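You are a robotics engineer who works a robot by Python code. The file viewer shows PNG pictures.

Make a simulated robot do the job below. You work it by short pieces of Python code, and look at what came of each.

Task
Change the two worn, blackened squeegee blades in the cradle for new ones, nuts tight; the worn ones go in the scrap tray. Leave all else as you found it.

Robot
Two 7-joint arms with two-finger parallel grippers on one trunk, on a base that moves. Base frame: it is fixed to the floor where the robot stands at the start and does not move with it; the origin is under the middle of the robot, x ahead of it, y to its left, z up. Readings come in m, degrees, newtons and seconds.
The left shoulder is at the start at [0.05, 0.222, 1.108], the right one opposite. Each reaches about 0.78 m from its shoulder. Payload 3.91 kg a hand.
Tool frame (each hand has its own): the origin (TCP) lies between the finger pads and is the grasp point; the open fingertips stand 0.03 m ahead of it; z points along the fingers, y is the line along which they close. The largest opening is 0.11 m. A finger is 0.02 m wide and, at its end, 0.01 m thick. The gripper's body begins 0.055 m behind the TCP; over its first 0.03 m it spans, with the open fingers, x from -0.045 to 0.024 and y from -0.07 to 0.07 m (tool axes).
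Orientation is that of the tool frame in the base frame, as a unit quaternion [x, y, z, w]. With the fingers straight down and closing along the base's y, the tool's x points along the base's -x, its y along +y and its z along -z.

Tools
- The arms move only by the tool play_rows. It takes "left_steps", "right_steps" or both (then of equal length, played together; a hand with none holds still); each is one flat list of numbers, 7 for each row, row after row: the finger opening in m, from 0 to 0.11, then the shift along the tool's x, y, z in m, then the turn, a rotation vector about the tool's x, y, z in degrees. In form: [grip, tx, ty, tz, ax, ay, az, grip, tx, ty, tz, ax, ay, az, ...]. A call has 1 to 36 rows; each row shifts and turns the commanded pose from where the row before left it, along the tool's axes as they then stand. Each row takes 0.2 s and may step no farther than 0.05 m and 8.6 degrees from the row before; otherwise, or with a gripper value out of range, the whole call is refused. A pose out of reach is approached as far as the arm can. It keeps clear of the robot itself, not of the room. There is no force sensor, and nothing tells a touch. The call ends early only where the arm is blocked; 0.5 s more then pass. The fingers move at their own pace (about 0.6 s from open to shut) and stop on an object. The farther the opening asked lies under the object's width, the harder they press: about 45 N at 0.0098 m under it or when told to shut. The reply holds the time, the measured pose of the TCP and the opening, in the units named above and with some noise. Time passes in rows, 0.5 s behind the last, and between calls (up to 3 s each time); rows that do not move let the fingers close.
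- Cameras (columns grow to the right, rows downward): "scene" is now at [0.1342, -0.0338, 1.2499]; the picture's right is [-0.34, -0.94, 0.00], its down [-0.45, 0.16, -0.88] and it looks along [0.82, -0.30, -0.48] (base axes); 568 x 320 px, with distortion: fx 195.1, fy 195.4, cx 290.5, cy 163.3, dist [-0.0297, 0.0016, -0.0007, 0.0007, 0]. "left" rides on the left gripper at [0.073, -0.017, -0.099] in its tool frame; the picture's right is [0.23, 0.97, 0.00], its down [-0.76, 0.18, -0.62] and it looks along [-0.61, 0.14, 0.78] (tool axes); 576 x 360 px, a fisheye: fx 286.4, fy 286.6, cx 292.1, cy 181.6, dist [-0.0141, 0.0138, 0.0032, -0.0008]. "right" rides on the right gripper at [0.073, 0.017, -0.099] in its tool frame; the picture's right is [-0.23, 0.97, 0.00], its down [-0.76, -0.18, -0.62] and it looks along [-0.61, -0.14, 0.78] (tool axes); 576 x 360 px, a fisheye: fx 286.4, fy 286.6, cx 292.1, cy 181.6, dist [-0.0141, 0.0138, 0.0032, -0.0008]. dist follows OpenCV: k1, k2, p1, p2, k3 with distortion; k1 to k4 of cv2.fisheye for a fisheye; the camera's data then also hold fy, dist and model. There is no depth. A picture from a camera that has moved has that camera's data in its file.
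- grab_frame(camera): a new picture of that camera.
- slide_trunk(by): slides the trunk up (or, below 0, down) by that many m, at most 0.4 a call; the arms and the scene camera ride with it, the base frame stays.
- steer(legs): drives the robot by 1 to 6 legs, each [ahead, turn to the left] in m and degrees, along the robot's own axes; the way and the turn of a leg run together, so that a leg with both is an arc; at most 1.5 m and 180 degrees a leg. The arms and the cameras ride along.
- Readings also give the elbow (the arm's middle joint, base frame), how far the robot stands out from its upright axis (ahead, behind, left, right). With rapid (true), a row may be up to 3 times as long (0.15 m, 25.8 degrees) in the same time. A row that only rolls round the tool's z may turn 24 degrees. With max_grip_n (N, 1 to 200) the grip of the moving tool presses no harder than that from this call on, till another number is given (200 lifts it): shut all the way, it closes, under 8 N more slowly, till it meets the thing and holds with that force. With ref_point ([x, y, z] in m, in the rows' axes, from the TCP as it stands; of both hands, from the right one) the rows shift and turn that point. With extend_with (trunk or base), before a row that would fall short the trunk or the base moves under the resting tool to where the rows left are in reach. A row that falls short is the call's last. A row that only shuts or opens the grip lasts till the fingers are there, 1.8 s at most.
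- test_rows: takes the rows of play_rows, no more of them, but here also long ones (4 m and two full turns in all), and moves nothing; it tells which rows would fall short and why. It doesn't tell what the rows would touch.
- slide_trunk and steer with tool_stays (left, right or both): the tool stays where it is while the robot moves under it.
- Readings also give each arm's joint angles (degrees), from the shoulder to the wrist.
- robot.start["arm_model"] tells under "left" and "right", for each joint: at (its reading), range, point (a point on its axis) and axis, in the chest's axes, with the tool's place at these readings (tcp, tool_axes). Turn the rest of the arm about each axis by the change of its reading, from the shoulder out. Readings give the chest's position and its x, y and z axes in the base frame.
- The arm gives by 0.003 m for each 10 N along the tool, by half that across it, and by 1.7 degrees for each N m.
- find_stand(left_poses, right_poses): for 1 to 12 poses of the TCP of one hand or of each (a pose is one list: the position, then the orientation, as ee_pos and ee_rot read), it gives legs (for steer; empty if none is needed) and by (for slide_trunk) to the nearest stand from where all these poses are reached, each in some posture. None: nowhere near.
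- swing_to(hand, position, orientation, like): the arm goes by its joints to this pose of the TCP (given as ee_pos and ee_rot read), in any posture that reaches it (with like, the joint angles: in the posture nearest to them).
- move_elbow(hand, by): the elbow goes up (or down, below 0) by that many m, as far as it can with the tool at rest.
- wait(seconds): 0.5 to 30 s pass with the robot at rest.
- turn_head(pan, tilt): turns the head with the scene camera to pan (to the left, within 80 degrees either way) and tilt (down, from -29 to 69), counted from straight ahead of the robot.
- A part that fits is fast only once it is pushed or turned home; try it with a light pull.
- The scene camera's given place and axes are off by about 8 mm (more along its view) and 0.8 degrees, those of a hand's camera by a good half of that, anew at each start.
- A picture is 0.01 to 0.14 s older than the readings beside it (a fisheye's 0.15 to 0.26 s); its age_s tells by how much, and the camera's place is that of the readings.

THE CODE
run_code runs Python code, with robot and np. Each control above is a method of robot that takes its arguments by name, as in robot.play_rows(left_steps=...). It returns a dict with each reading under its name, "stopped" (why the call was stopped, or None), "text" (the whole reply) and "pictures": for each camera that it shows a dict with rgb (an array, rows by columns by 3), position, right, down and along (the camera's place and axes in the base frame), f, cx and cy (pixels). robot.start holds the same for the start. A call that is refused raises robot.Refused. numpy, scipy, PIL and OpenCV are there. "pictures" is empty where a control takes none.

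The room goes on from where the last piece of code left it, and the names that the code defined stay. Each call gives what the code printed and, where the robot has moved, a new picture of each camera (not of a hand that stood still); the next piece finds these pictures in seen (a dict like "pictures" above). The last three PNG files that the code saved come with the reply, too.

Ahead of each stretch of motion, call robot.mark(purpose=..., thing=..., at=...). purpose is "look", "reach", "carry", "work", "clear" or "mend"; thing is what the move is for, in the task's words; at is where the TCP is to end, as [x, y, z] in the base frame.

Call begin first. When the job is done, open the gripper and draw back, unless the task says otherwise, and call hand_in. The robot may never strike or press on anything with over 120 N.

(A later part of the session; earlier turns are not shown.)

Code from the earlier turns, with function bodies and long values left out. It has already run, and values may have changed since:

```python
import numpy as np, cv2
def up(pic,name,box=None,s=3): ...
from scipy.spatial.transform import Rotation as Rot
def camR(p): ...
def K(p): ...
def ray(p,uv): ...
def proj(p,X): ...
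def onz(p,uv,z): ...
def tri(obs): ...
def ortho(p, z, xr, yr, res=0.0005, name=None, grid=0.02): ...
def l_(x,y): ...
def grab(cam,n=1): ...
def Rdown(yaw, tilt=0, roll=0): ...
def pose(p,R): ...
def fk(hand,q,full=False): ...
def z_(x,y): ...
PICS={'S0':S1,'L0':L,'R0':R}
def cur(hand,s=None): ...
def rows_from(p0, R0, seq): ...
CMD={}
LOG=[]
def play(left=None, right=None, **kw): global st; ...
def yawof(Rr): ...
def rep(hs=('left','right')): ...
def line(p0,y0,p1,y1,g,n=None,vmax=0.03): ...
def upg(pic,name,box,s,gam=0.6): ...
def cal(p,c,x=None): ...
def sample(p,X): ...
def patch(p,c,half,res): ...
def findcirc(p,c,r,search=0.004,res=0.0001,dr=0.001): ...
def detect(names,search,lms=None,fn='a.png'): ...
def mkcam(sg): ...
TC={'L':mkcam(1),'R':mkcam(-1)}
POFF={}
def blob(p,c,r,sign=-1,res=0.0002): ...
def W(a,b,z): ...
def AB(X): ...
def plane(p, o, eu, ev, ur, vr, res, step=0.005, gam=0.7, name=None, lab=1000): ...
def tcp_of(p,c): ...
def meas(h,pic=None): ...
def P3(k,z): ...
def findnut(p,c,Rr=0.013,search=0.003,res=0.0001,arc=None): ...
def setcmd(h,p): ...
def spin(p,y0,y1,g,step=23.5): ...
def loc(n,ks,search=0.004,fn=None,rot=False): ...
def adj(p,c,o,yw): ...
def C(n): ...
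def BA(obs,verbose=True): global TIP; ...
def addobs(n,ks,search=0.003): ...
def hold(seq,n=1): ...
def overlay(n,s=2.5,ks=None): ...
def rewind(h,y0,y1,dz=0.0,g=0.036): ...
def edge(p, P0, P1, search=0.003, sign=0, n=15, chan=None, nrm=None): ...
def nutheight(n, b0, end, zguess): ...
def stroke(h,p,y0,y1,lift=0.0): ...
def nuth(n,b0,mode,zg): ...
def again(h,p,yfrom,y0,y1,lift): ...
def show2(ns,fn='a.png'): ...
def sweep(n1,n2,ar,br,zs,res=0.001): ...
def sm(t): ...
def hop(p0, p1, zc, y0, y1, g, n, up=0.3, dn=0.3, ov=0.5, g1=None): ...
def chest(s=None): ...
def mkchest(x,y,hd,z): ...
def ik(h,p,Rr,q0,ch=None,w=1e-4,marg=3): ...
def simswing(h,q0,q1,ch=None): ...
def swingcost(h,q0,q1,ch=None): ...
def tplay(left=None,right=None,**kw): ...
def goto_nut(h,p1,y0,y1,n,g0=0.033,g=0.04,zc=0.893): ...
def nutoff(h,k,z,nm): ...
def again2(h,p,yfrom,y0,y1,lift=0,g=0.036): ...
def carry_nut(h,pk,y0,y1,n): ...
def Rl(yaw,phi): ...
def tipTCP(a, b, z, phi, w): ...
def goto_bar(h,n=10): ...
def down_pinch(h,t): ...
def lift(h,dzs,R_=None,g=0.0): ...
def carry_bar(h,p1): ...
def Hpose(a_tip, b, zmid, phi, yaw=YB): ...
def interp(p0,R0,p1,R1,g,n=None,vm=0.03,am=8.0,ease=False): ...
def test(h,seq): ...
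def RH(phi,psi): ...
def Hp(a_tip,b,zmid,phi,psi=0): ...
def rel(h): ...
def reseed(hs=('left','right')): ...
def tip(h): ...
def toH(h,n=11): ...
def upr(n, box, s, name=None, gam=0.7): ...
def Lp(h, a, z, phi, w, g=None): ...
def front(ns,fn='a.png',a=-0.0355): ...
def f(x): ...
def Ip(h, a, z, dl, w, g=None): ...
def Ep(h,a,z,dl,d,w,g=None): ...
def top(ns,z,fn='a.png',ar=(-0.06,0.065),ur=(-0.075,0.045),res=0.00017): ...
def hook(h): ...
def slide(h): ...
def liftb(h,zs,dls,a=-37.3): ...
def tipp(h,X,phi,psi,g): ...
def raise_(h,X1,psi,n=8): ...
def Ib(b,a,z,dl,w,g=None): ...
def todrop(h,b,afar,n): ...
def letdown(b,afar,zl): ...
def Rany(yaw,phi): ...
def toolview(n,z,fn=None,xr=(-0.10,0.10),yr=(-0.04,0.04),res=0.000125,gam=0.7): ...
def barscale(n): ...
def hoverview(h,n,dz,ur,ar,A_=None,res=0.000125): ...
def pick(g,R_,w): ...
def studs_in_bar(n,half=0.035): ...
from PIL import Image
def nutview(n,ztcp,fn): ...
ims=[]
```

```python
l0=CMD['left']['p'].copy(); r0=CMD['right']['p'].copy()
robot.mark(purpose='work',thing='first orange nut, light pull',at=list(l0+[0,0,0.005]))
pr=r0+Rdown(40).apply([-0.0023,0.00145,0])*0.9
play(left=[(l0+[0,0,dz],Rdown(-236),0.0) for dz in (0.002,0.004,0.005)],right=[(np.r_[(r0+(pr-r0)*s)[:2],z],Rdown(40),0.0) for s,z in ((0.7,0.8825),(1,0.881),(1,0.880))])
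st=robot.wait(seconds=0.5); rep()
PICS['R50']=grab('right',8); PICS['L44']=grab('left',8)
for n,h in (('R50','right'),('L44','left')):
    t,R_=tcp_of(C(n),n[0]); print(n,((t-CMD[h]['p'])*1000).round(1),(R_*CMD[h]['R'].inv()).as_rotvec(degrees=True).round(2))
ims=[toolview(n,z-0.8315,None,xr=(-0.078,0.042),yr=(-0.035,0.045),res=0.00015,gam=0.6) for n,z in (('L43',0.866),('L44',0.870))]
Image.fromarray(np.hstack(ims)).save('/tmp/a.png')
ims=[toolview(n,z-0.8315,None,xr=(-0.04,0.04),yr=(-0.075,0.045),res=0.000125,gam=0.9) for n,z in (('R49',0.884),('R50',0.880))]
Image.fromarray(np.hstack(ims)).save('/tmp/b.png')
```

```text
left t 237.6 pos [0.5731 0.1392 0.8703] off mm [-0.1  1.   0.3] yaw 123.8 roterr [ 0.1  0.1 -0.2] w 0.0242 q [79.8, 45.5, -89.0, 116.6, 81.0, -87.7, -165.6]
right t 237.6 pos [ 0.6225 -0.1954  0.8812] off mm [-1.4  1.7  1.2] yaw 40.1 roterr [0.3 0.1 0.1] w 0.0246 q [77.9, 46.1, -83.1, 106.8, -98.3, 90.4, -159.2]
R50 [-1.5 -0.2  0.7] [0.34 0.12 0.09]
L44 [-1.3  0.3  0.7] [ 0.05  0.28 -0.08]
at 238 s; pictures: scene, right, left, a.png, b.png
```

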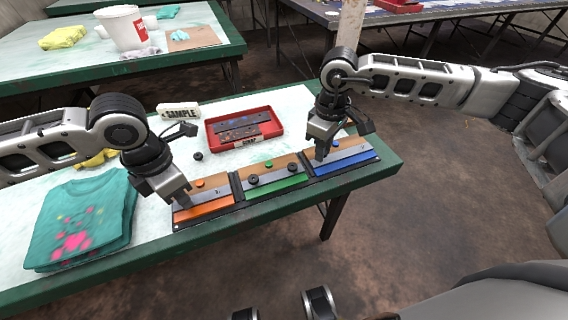

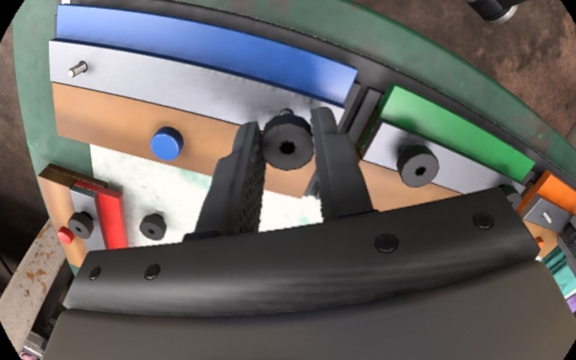

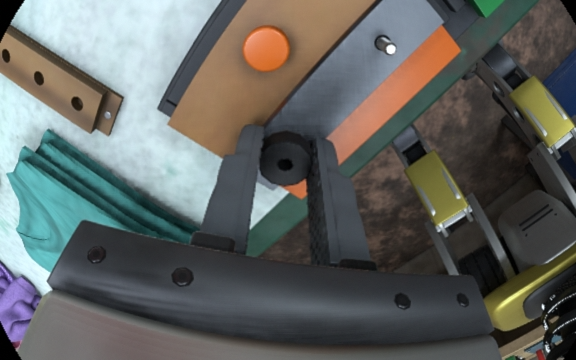

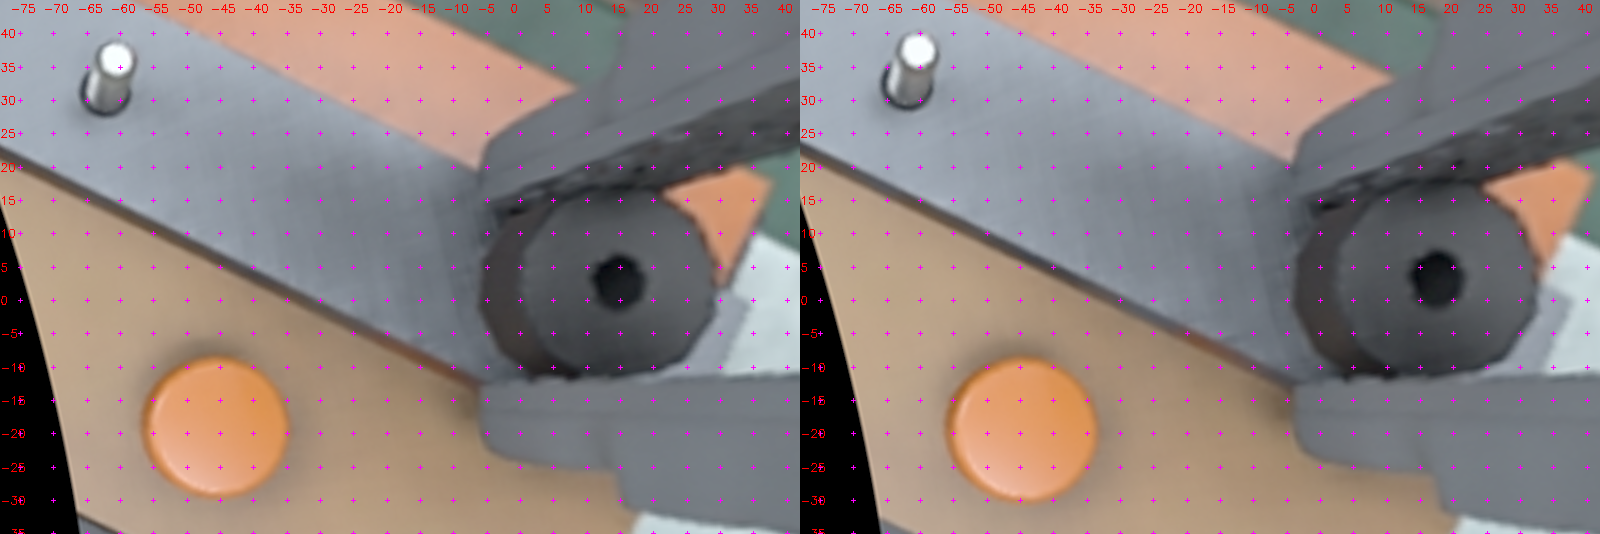

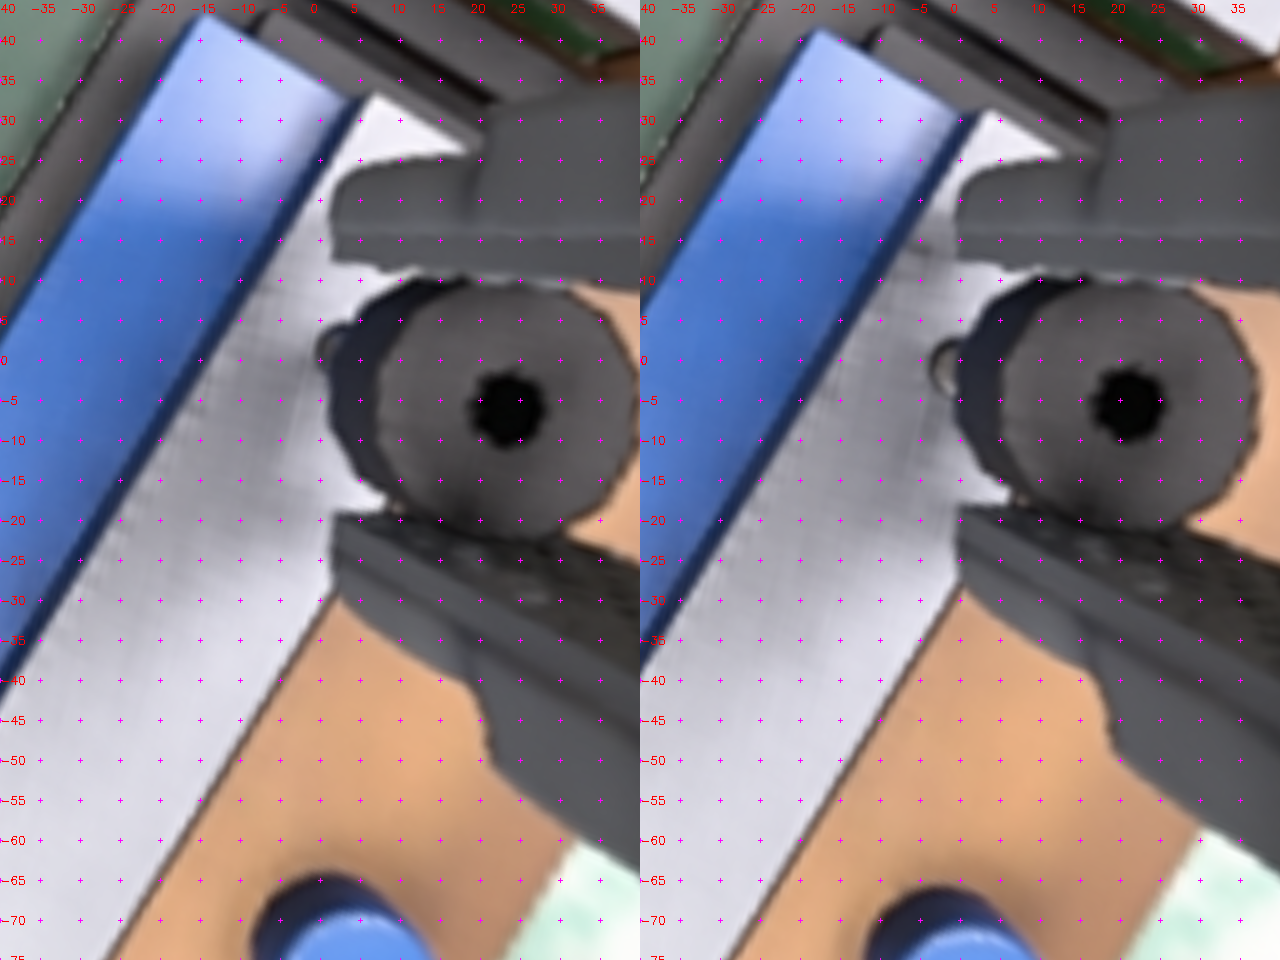

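```python
l0=CMD['left']['p'].copy(); r0=CMD['right']['p'].copy()
pO1=np.r_[l0[:2],0.865]
robot.mark(purpose='work',thing='first orange nut and first blue nut',at=list(pO1))
pr=r0+Rdown(40).apply([0.0004,-0.0005,0])
Ls=[(np.r_[l0[:2],0.867],Rdown(-236),0.0),(pO1,Rdown(-236),0.0),(pO1,Rdown(-236),0.036),(pO1,Rdown(-236),0.036)]+spin(pO1,-236,93,0.036)
Rs=[(np.r_[pr[:2],z],Rdown(40),0.0) for z in (0.879,0.877,0.875,0.873,0.871,0.869,0.867,0.8655)]
tplay(left=Ls,right=Rs)
st=robot.wait(seconds=0.5); rep()
PICS['R51']=grab('right',8); PICS['L45']=grab('left',8)
for n,h in (('R51','right'),('L45','left')):
    t,R_=tcp_of(C(n),n[0]); print(n,((t-CMD[h]['p'])*1000).round(1),(R_*CMD[h]['R'].inv()).as_rotvec(degrees=True).round(2))
ims=[toolview(n,z-0.8315,None,xr=(-0.078,0.042),yr=(-0.055,0.025),res=0.00015,gam=0.6) for n,z in (('L42',0.866),('L45',0.8645))]
Image.fromarray(np.hstack(ims)).save('/tmp/a.png')
nutview('R51',0.867,'/tmp/b.png')
```

```text
left t 242.9 pos [0.5716 0.1386 0.8644] off mm [-1.6  0.4 -0.6] yaw 92.9 roterr [ 0.  -0.2 -0.1] w 0.0362 q [62.8, 43.2, -69.8, 116.4, 72.7, -99.2, 160.6]
right t 242.9 pos [ 0.6234 -0.196   0.8751] off mm [-0.5  1.8  9.6] yaw 39.9 roterr [ 0.5 -0.3 -0.1] w 0.0246 q [77.4, 46.0, -83.3, 106.4, -99.1, 89.6, -159.5]
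R51 [1.2 0.5 9.5] [ 0.42 -0.44  0.01]
L45 [-0.3 -0.7  0.3] [ 0.03 -0.04  0.06]
at 243 s; pictures: scene, right, left, a.png, b.png
```

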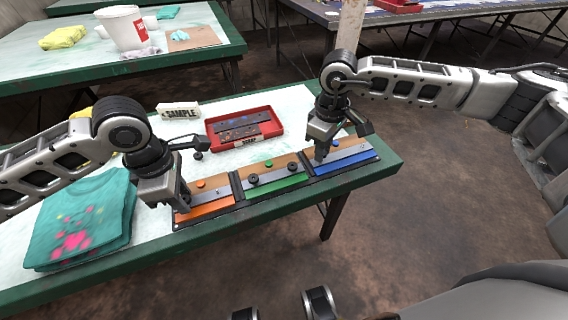

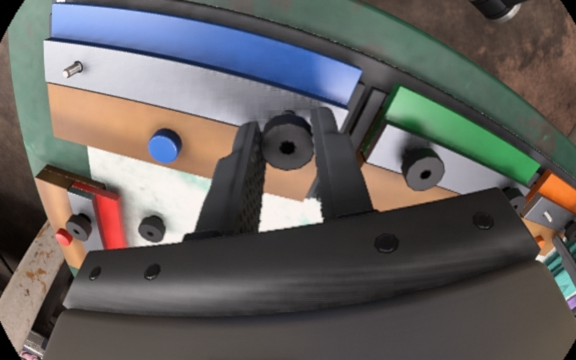

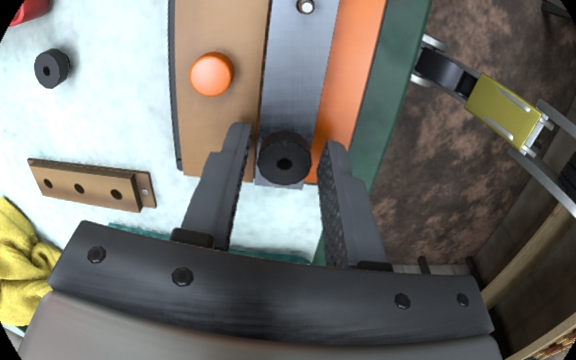

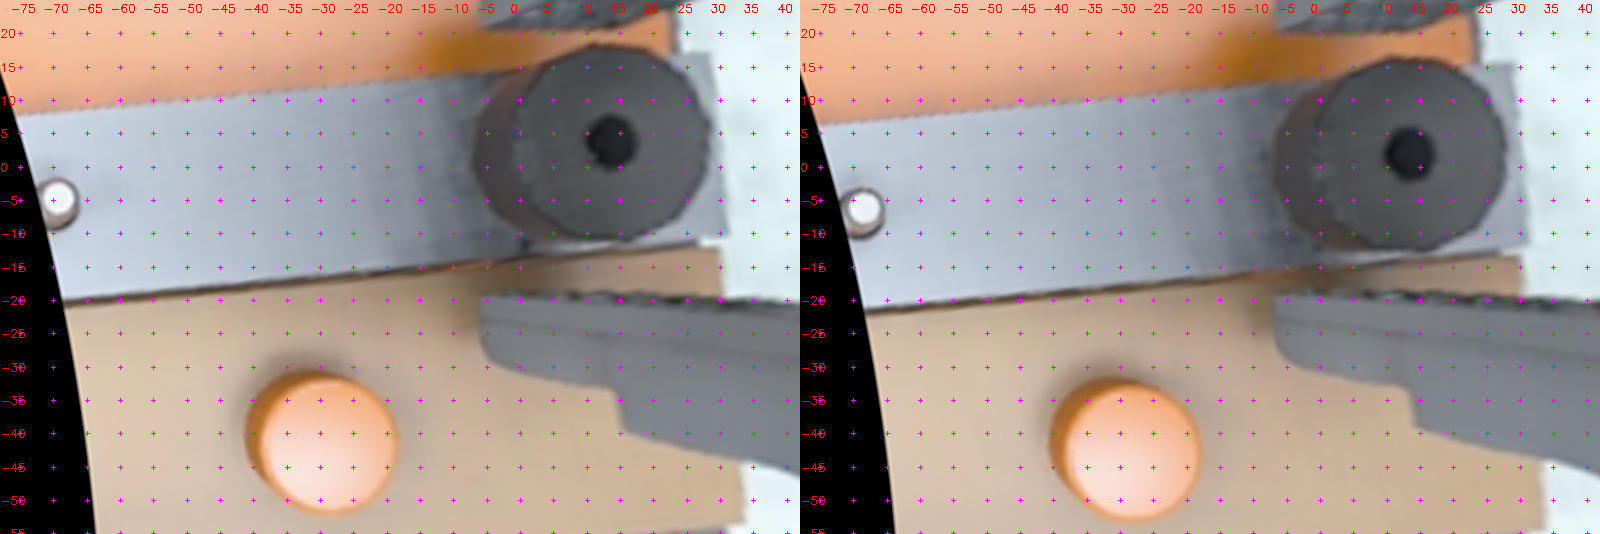

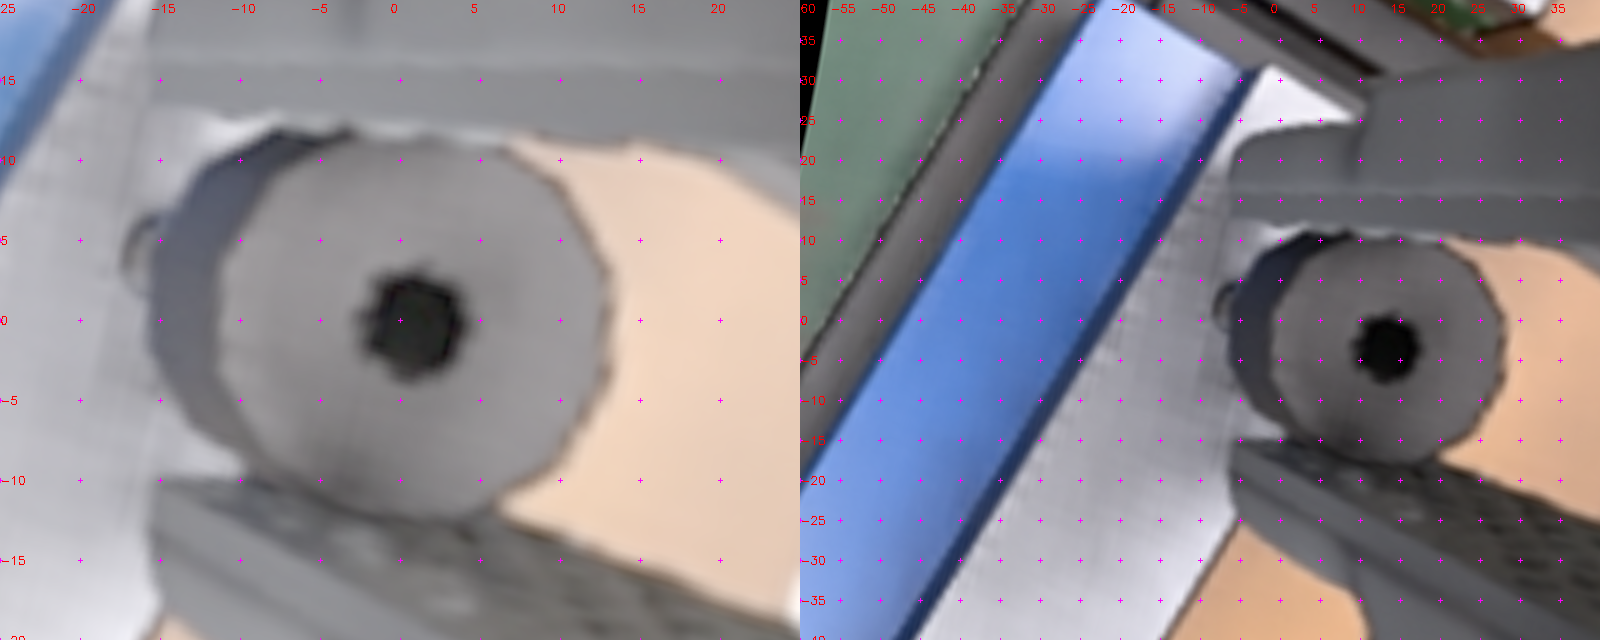

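```python
l0=CMD['left']['p'].copy(); r0=CMD['right']['p'].copy()
pr=r0+Rdown(40).apply([0.0010,0.0004,0])
play(left=[(l0,Rdown(93),0.0)]*1,right=[(np.r_[r0[:2],0.8742],Rdown(40),0.0)])
Ls=[(l0,Rdown(93),0.0)]*2+spin(l0,93,-236,0.0)
Rs=[(np.r_[(r0+(pr-r0)*s)[:2],z],Rdown(40),0.0) for s,z in ((0.3,0.8745),(0.65,0.8745),(1,0.8745),(1,0.874),(1,0.873))]
tplay(left=Ls,right=Rs)
st=robot.wait(seconds=0.5); rep()
PICS['R52']=grab('right',8); PICS['L46']=grab('left',8)
for n,h in (('R52','right'),('L46','left')):
    t,R_=tcp_of(C(n),n[0]); print(n,((t-CMD[h]['p'])*1000).round(1),(R_*CMD[h]['R'].inv()).as_rotvec(degrees=True).round(2))
ims=[toolview(n,z-0.8315,None,xr=(-0.078,0.042),yr=(-0.035,0.045),res=0.00015,gam=0.6) for n,z in (('L4',0.864),('L46',0.864))]
Image.fromarray(np.hstack(ims)).save('/tmp/a.png')
nutview('R52',0.874,'/tmp/b.png')
```

```text
left t 248.5 pos [0.5732 0.1385 0.8643] off mm [ 0.   0.3 -0.7] yaw 123.8 roterr [-0.   0.2 -0.2] w 0.0247 q [79.9, 45.5, -90.4, 116.0, 80.7, -86.2, -166.0]
right t 248.5 pos [ 0.6225 -0.1986  0.8721] off mm [-0.4 -0.5 -0.9] yaw 40.0 roterr [ 0.3  0.1 -0. ] w 0.0246 q [76.9, 46.2, -83.6, 106.5, -99.3, 89.4, -159.5]
R52 [0.6 0.1 0.3] [ 0.35  0.05 -0.04]
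L46 [ 1.   0.7 -1.5] [-0.2   0.28 -0.06]
at 249 s; pictures: scene, right, left, a.png, b.png
```

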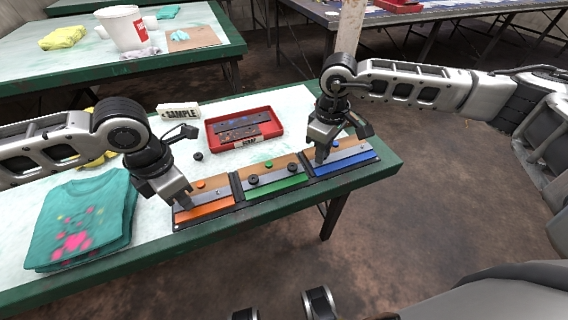

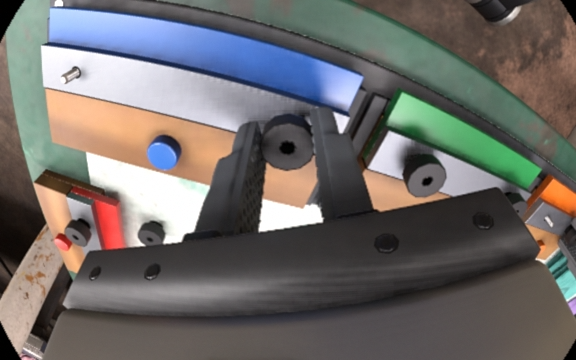

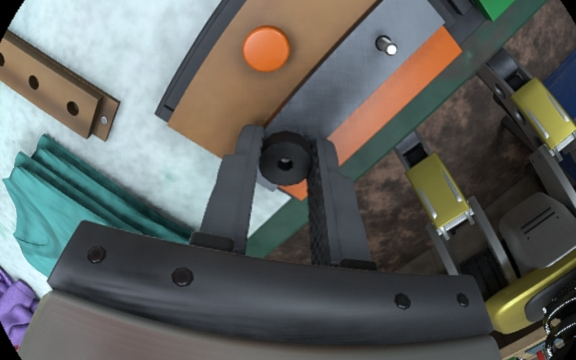

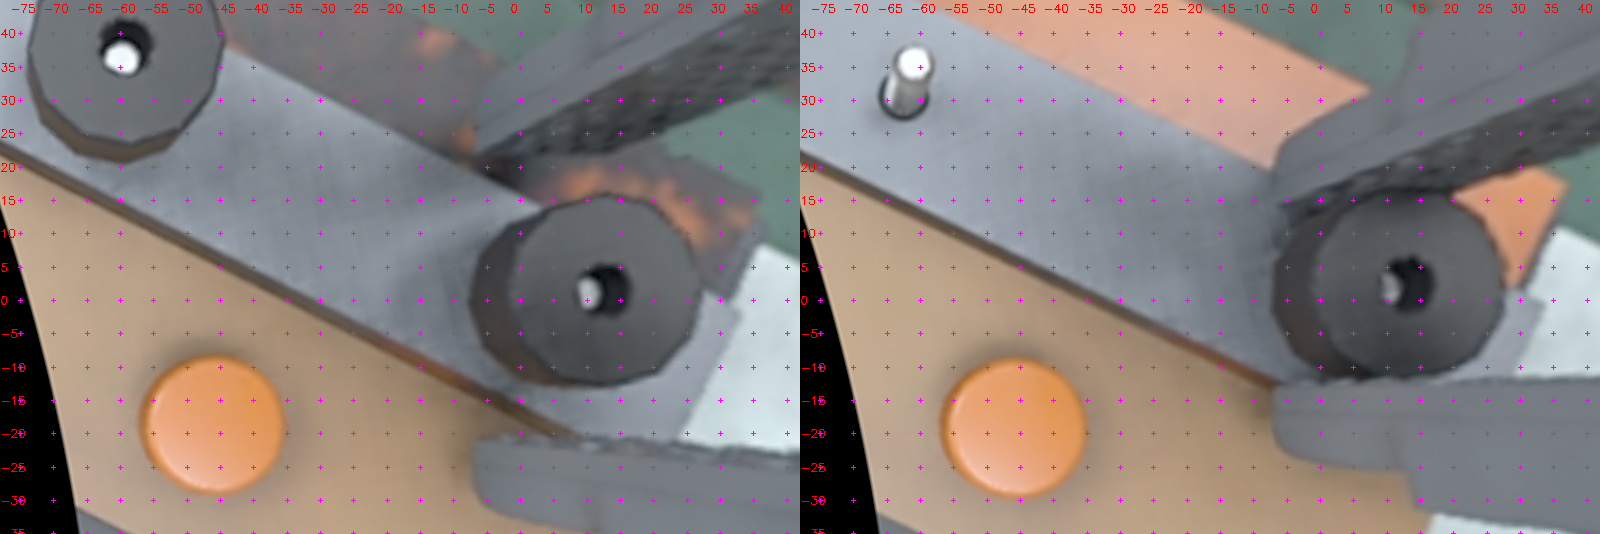

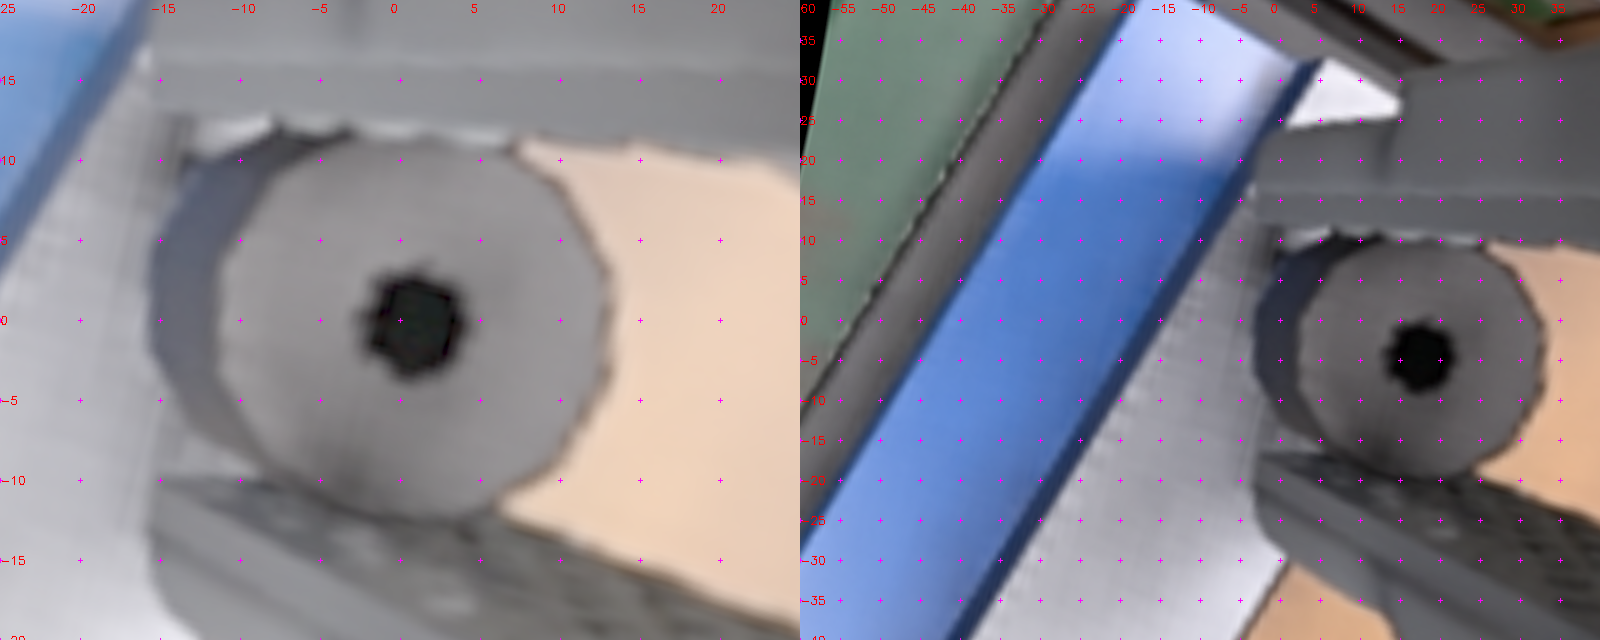

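```python
l0=CMD['left']['p'].copy(); r0=CMD['right']['p'].copy()
pO1=np.r_[l0[:2],0.864]; pB1=np.r_[r0[:2]+Rdown(40).apply([-0.0004,0,0])[:2],0.8635]
robot.mark(purpose='work',thing='first orange nut and first blue nut, screwing on',at=list(pB1))
Ls=[(l0,Rdown(-236),0.036)]*2+spin(l0,-236,90,0.036)+[(pO1,Rdown(94),0.036),(pO1,Rdown(94),0.0)]
Rs=[(np.r_[pB1[:2],z],Rdown(40),0.0) for z in (0.870,0.867,0.865,0.8635)]+spin(pB1,40,-288,0.0)
print(len(Ls),len(Rs))
Rs=[Rs[0]]*0+Rs[:17]+[Rs[17]]
# left closes in a row of its own
Ls=Ls[:17]+[Ls[16],Ls[17]]+spin(pO1,94,-41,0.0)
tplay(left=Ls,right=Rs)
st=robot.wait(seconds=0.5); rep()
def look2(nl,nr,zl,zr):
    for n,h,z,fn in ((nl,'left',zl,'/tmp/a.png'),(nr,'right',zr,'/tmp/b.png')):
        if not n: continue
        PICS[n]=grab(h,8); POFF[n]=np.zeros(3)
        t,R_=tcp_of(C(n),n[0]); print(n,((t-CMD[h]['p'])*1000).round(1),(R_*CMD[h]['R'].inv()).as_rotvec(degrees=True).round(2))
        nutview(n,z,fn)
look2('L47','R53',0.864,0.8645)
```

```text
18 18
left t 255.3 pos [0.573  0.1392 0.8641] off mm [-0.2  1.   0.1] yaw -40.2 roterr [0.2 0.2 0.8] w 0.0231 q [72.1, 44.8, -80.8, 116.1, 77.2, -92.6, 28.9]
right t 255.3 pos [ 0.6235 -0.1981  0.8648] off mm [ 0.3 -0.3  1.3] yaw 71.9 roterr [ 0.1  0.1 -0.1] w 0.0246 q [60.1, 42.4, -62.8, 106.2, -109.4, 101.3, 165.5]
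L47 [ 1.  -1.7  0.9] [0.16 0.08 0.6 ]
R53 [-0.3 -0.5  2.6] [-0.04 -0.04 -0.15]
at 255 s; pictures: scene, right, left, a.png, b.png
```

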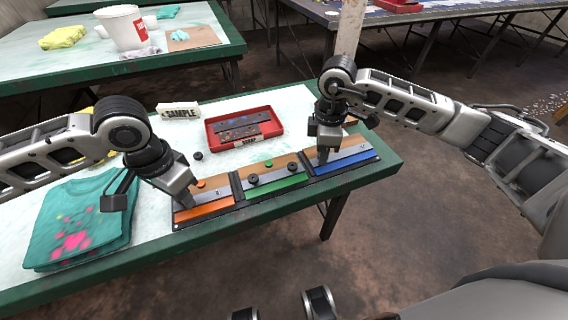

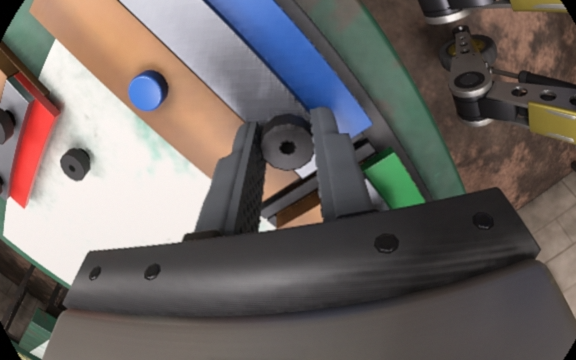

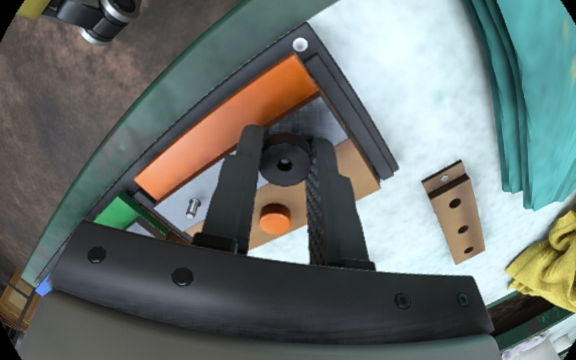

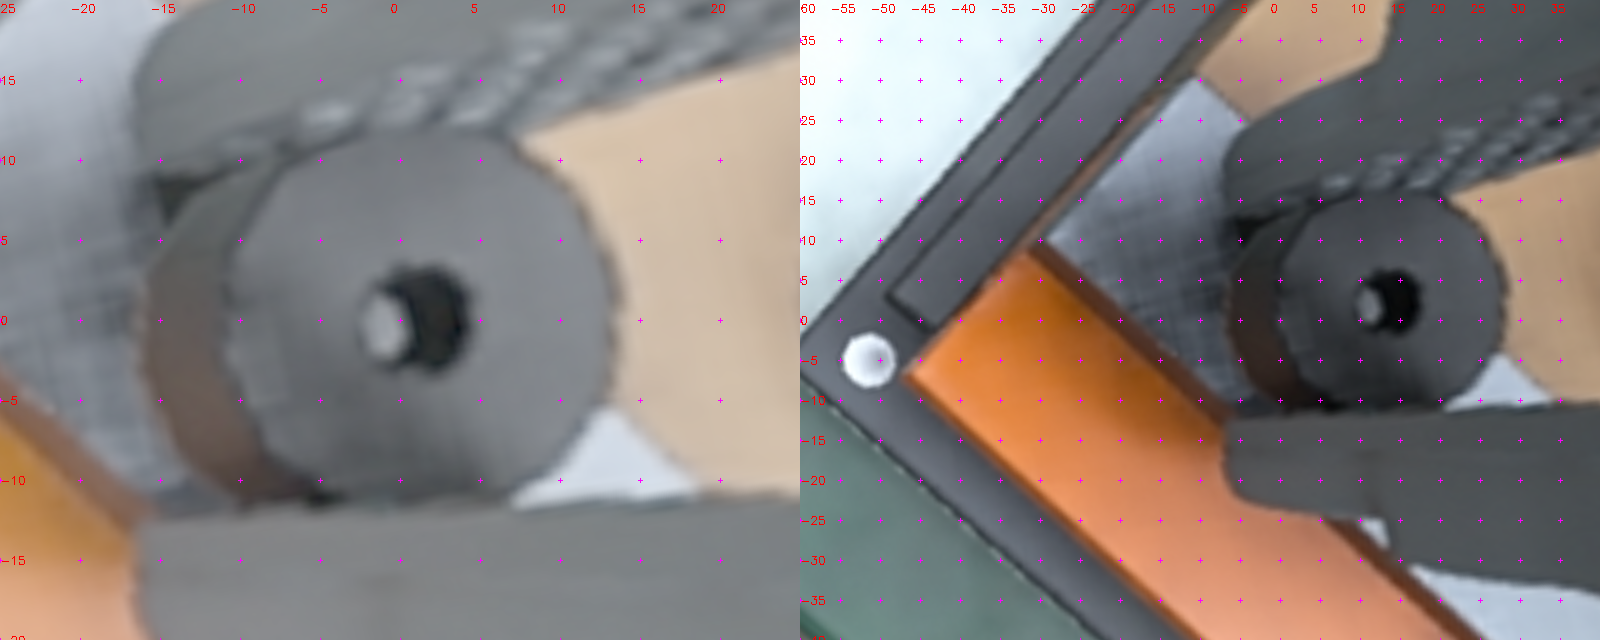

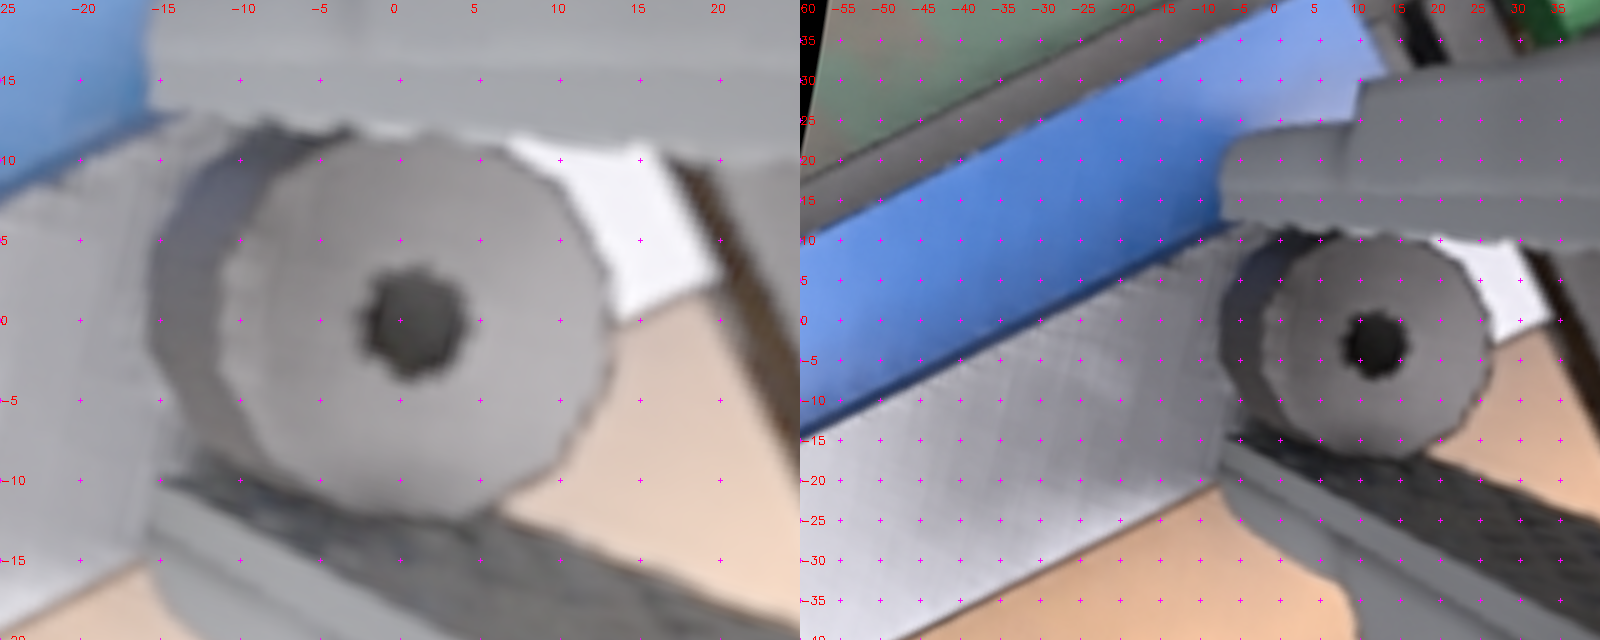

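```python
def toolnut(n,z=0.0145):
    t=cal(TC[n[0]],n[0]); t['rgb']=PICS[n]['rgb']
    X,ph,R_,vis=findnut(t,np.array([0,0,z]),0.0125,0.003); return (X[:2]*1000).round(1),ph,round(R_*1000,1),vis
l0=CMD['left']['p'].copy(); r0=CMD['right']['p'].copy()
pB1=np.r_[r0[:2],0.8655]
Ls=[(l0,Rdown(y),0.0) for y in (-47,-54,-61)]
Rs=[(r0+[0,0,0.001],Rdown(-288),0.036)]*2+spin(r0+[0,0,0.001],-288,37,0.036)+[(pB1,Rdown(42),0.036)]
tplay(left=Ls,right=Rs)
st=robot.wait(seconds=0.5); rep()
look2('L48','R54',0.864,0.8655)
vs=[]
for n in ('L46','L47','L48','R53','R54'):
    r=toolnut(n); print(n,r[:3]); vs.append(r[3])
Image.fromarray(np.hstack(vs)).save('/tmp/c.png')
```

```text
left t 259.5 pos [0.5731 0.1395 0.8642] off mm [-0.1  1.3  0.2] yaw -60.9 roterr [-0.1  0.2  0.1] w 0.0231 q [72.6, 45.2, -81.5, 116.2, 77.5, -91.7, 8.4]
right t 259.5 pos [ 0.6233 -0.1978  0.8647] off mm [ 0.1  0.  -0.8] yaw 42.1 roterr [ 0.2 -0.2  0.1] w 0.0356 q [76.2, 46.0, -83.7, 106.3, -100.2, 88.9, -161.5]
L48 [0.9 0.2 0.4] [-0.28  0.03  0.35]
R54 [ 1.3 -0.7 -0.6] [ 0.07 -0.08  0.02]
L46 (array([-1.3,  0.1]), np.float64(14.0), np.float64(12.8))
L47 (array([-1.7,  0.2]), np.float64(20.0), np.float64(12.5))
L48 (array([-1.5,  0.6]), np.float64(20.0), np.float64(12.7))
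R53 (array([-1.2, -0.4]), np.float64(16.0), np.float64(12.5))
R54 (array([-1.2,  0.1]), np.float64(15.0), np.float64(12.6))
at 259 s; pictures: scene, right, left, a.png, b.png, c.png
```

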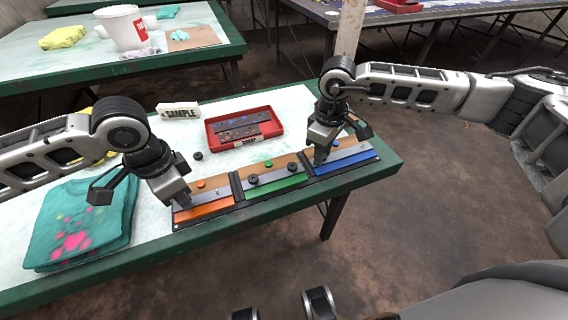

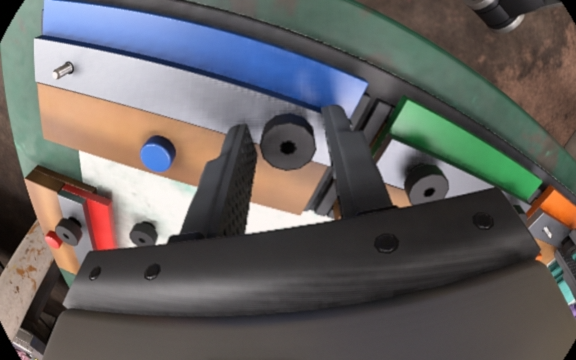

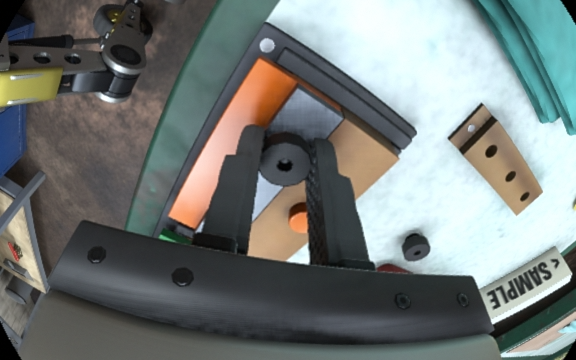

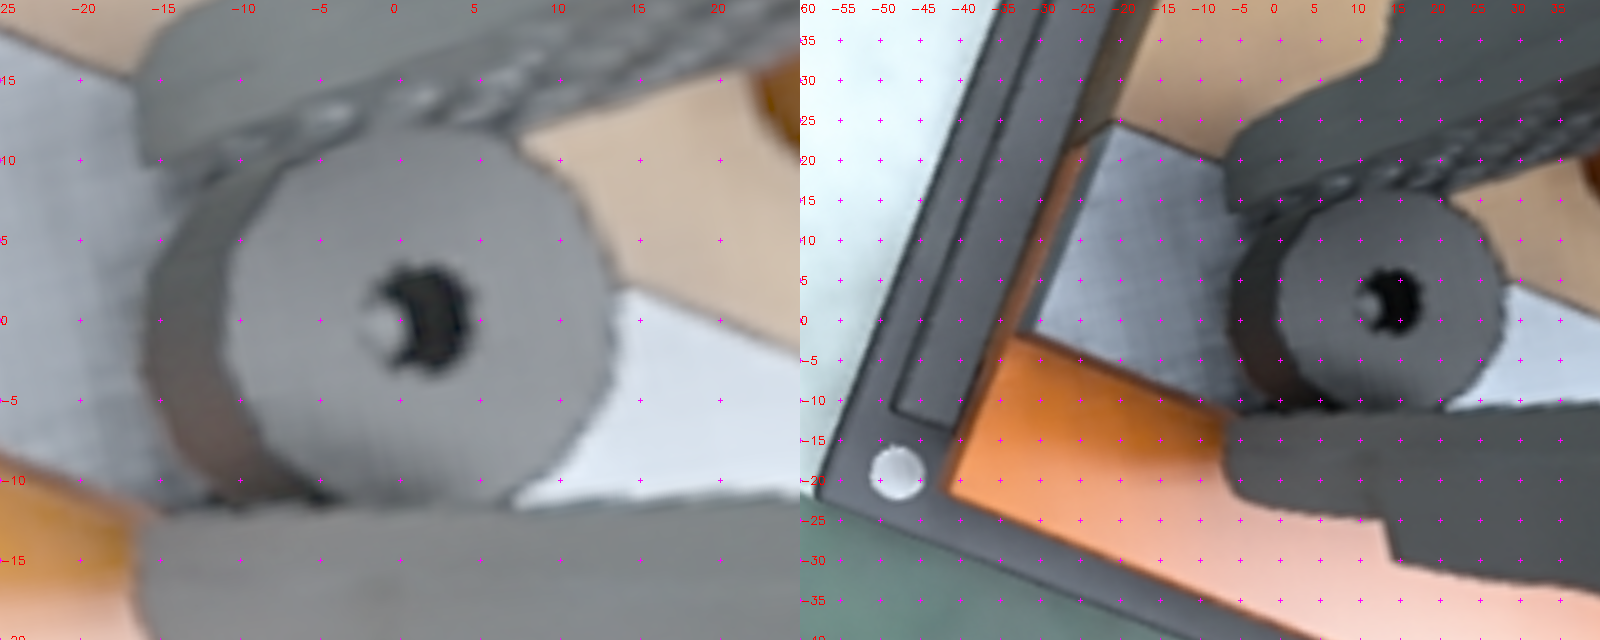

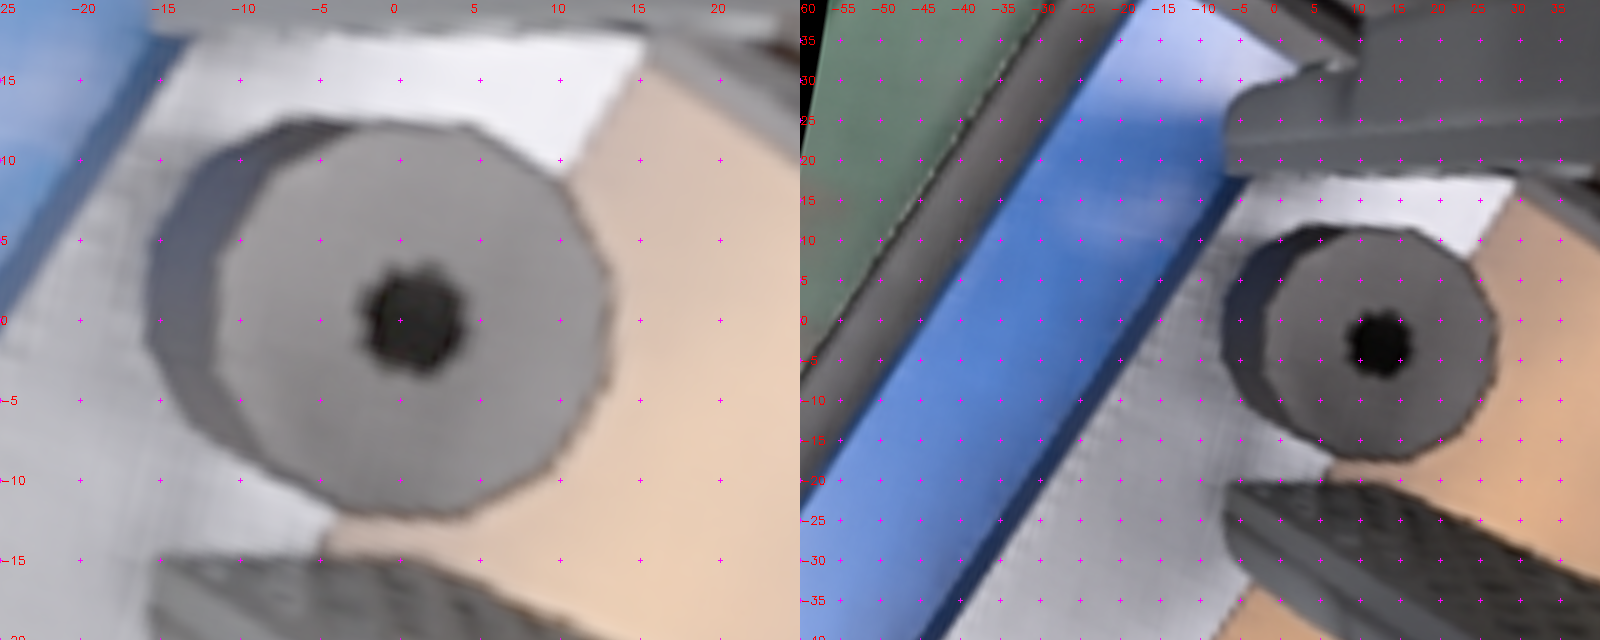

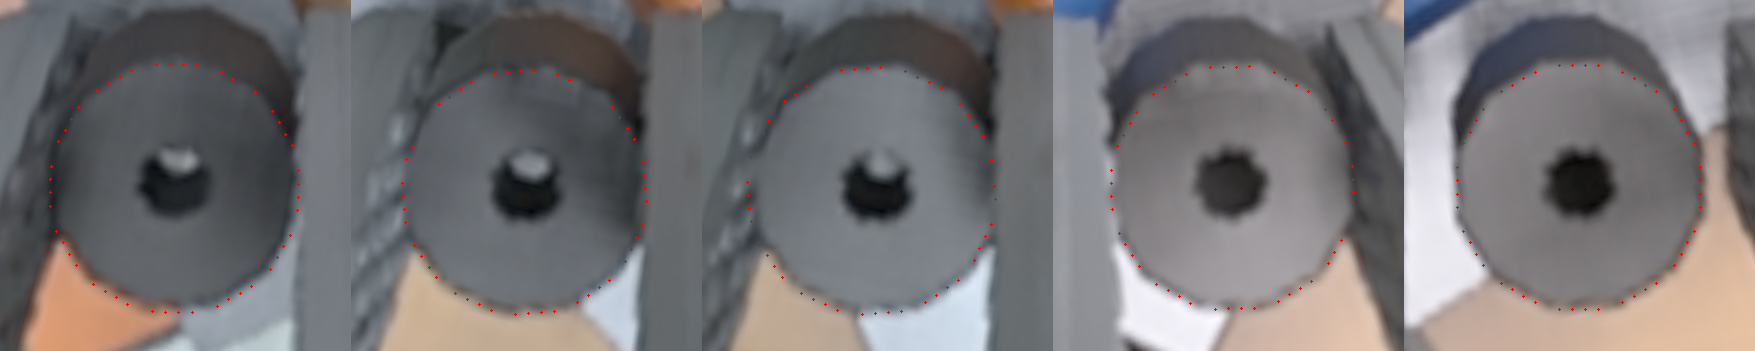

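```python
l0=CMD['left']['p'].copy(); r0=CMD['right']['p'].copy()
play(right=[(r0,Rdown(42),0.0)])
pB1=np.r_[r0[:2],0.8642]
Ls=[(l0,Rdown(-61-45*k/6),0.0) for k in range(1,7)]
Rs=[(pB1,Rdown(42),0.0)]+spin(pB1,42,-287,0.0)
tplay(left=Ls,right=Rs)
st=robot.wait(seconds=0.5); rep()
look2('L49','R55',0.864,0.8645)
vs=[]
for n in ('L48','L49','R54','R55'):
    r=toolnut(n); print(n,r[:3]); vs.append(r[3])
Image.fromarray(np.hstack(vs)).save('/tmp/c.png')
```

```text
left t 264.7 pos [0.5732 0.1407 0.8636] off mm [ 0.   2.5 -0.4] yaw -105.7 roterr [-0.2  0.   0.3] w 0.023 q [75.1, 45.5, -84.4, 116.5, 78.3, -89.9, -35.9]
right t 264.7 pos [ 0.6241 -0.1978  0.8644] off mm [0.9 0.  0.2] yaw 73.1 roterr [0.2 0.1 0.1] w 0.0235 q [60.3, 42.5, -63.3, 106.3, -109.2, 100.9, 164.5]
L49 [-0.4 -0.9  0. ] [-0.17 -0.16  0.37]
R55 [0.3 0.3 1. ] [0.18 0.06 0.03]
L48 (array([-1.5,  0.6]), np.float64(20.0), np.float64(12.7))
L49 (array([-2.5, -0. ]), np.float64(10.0), np.float64(12.7))
R54 (array([-1.2,  0.1]), np.float64(15.0), np.float64(12.6))
R55 (array([-0.9,  0. ]), np.float64(17.0), np.float64(12.4))
at 265 s; pictures: scene, right, left, a.png, b.png, c.png
```

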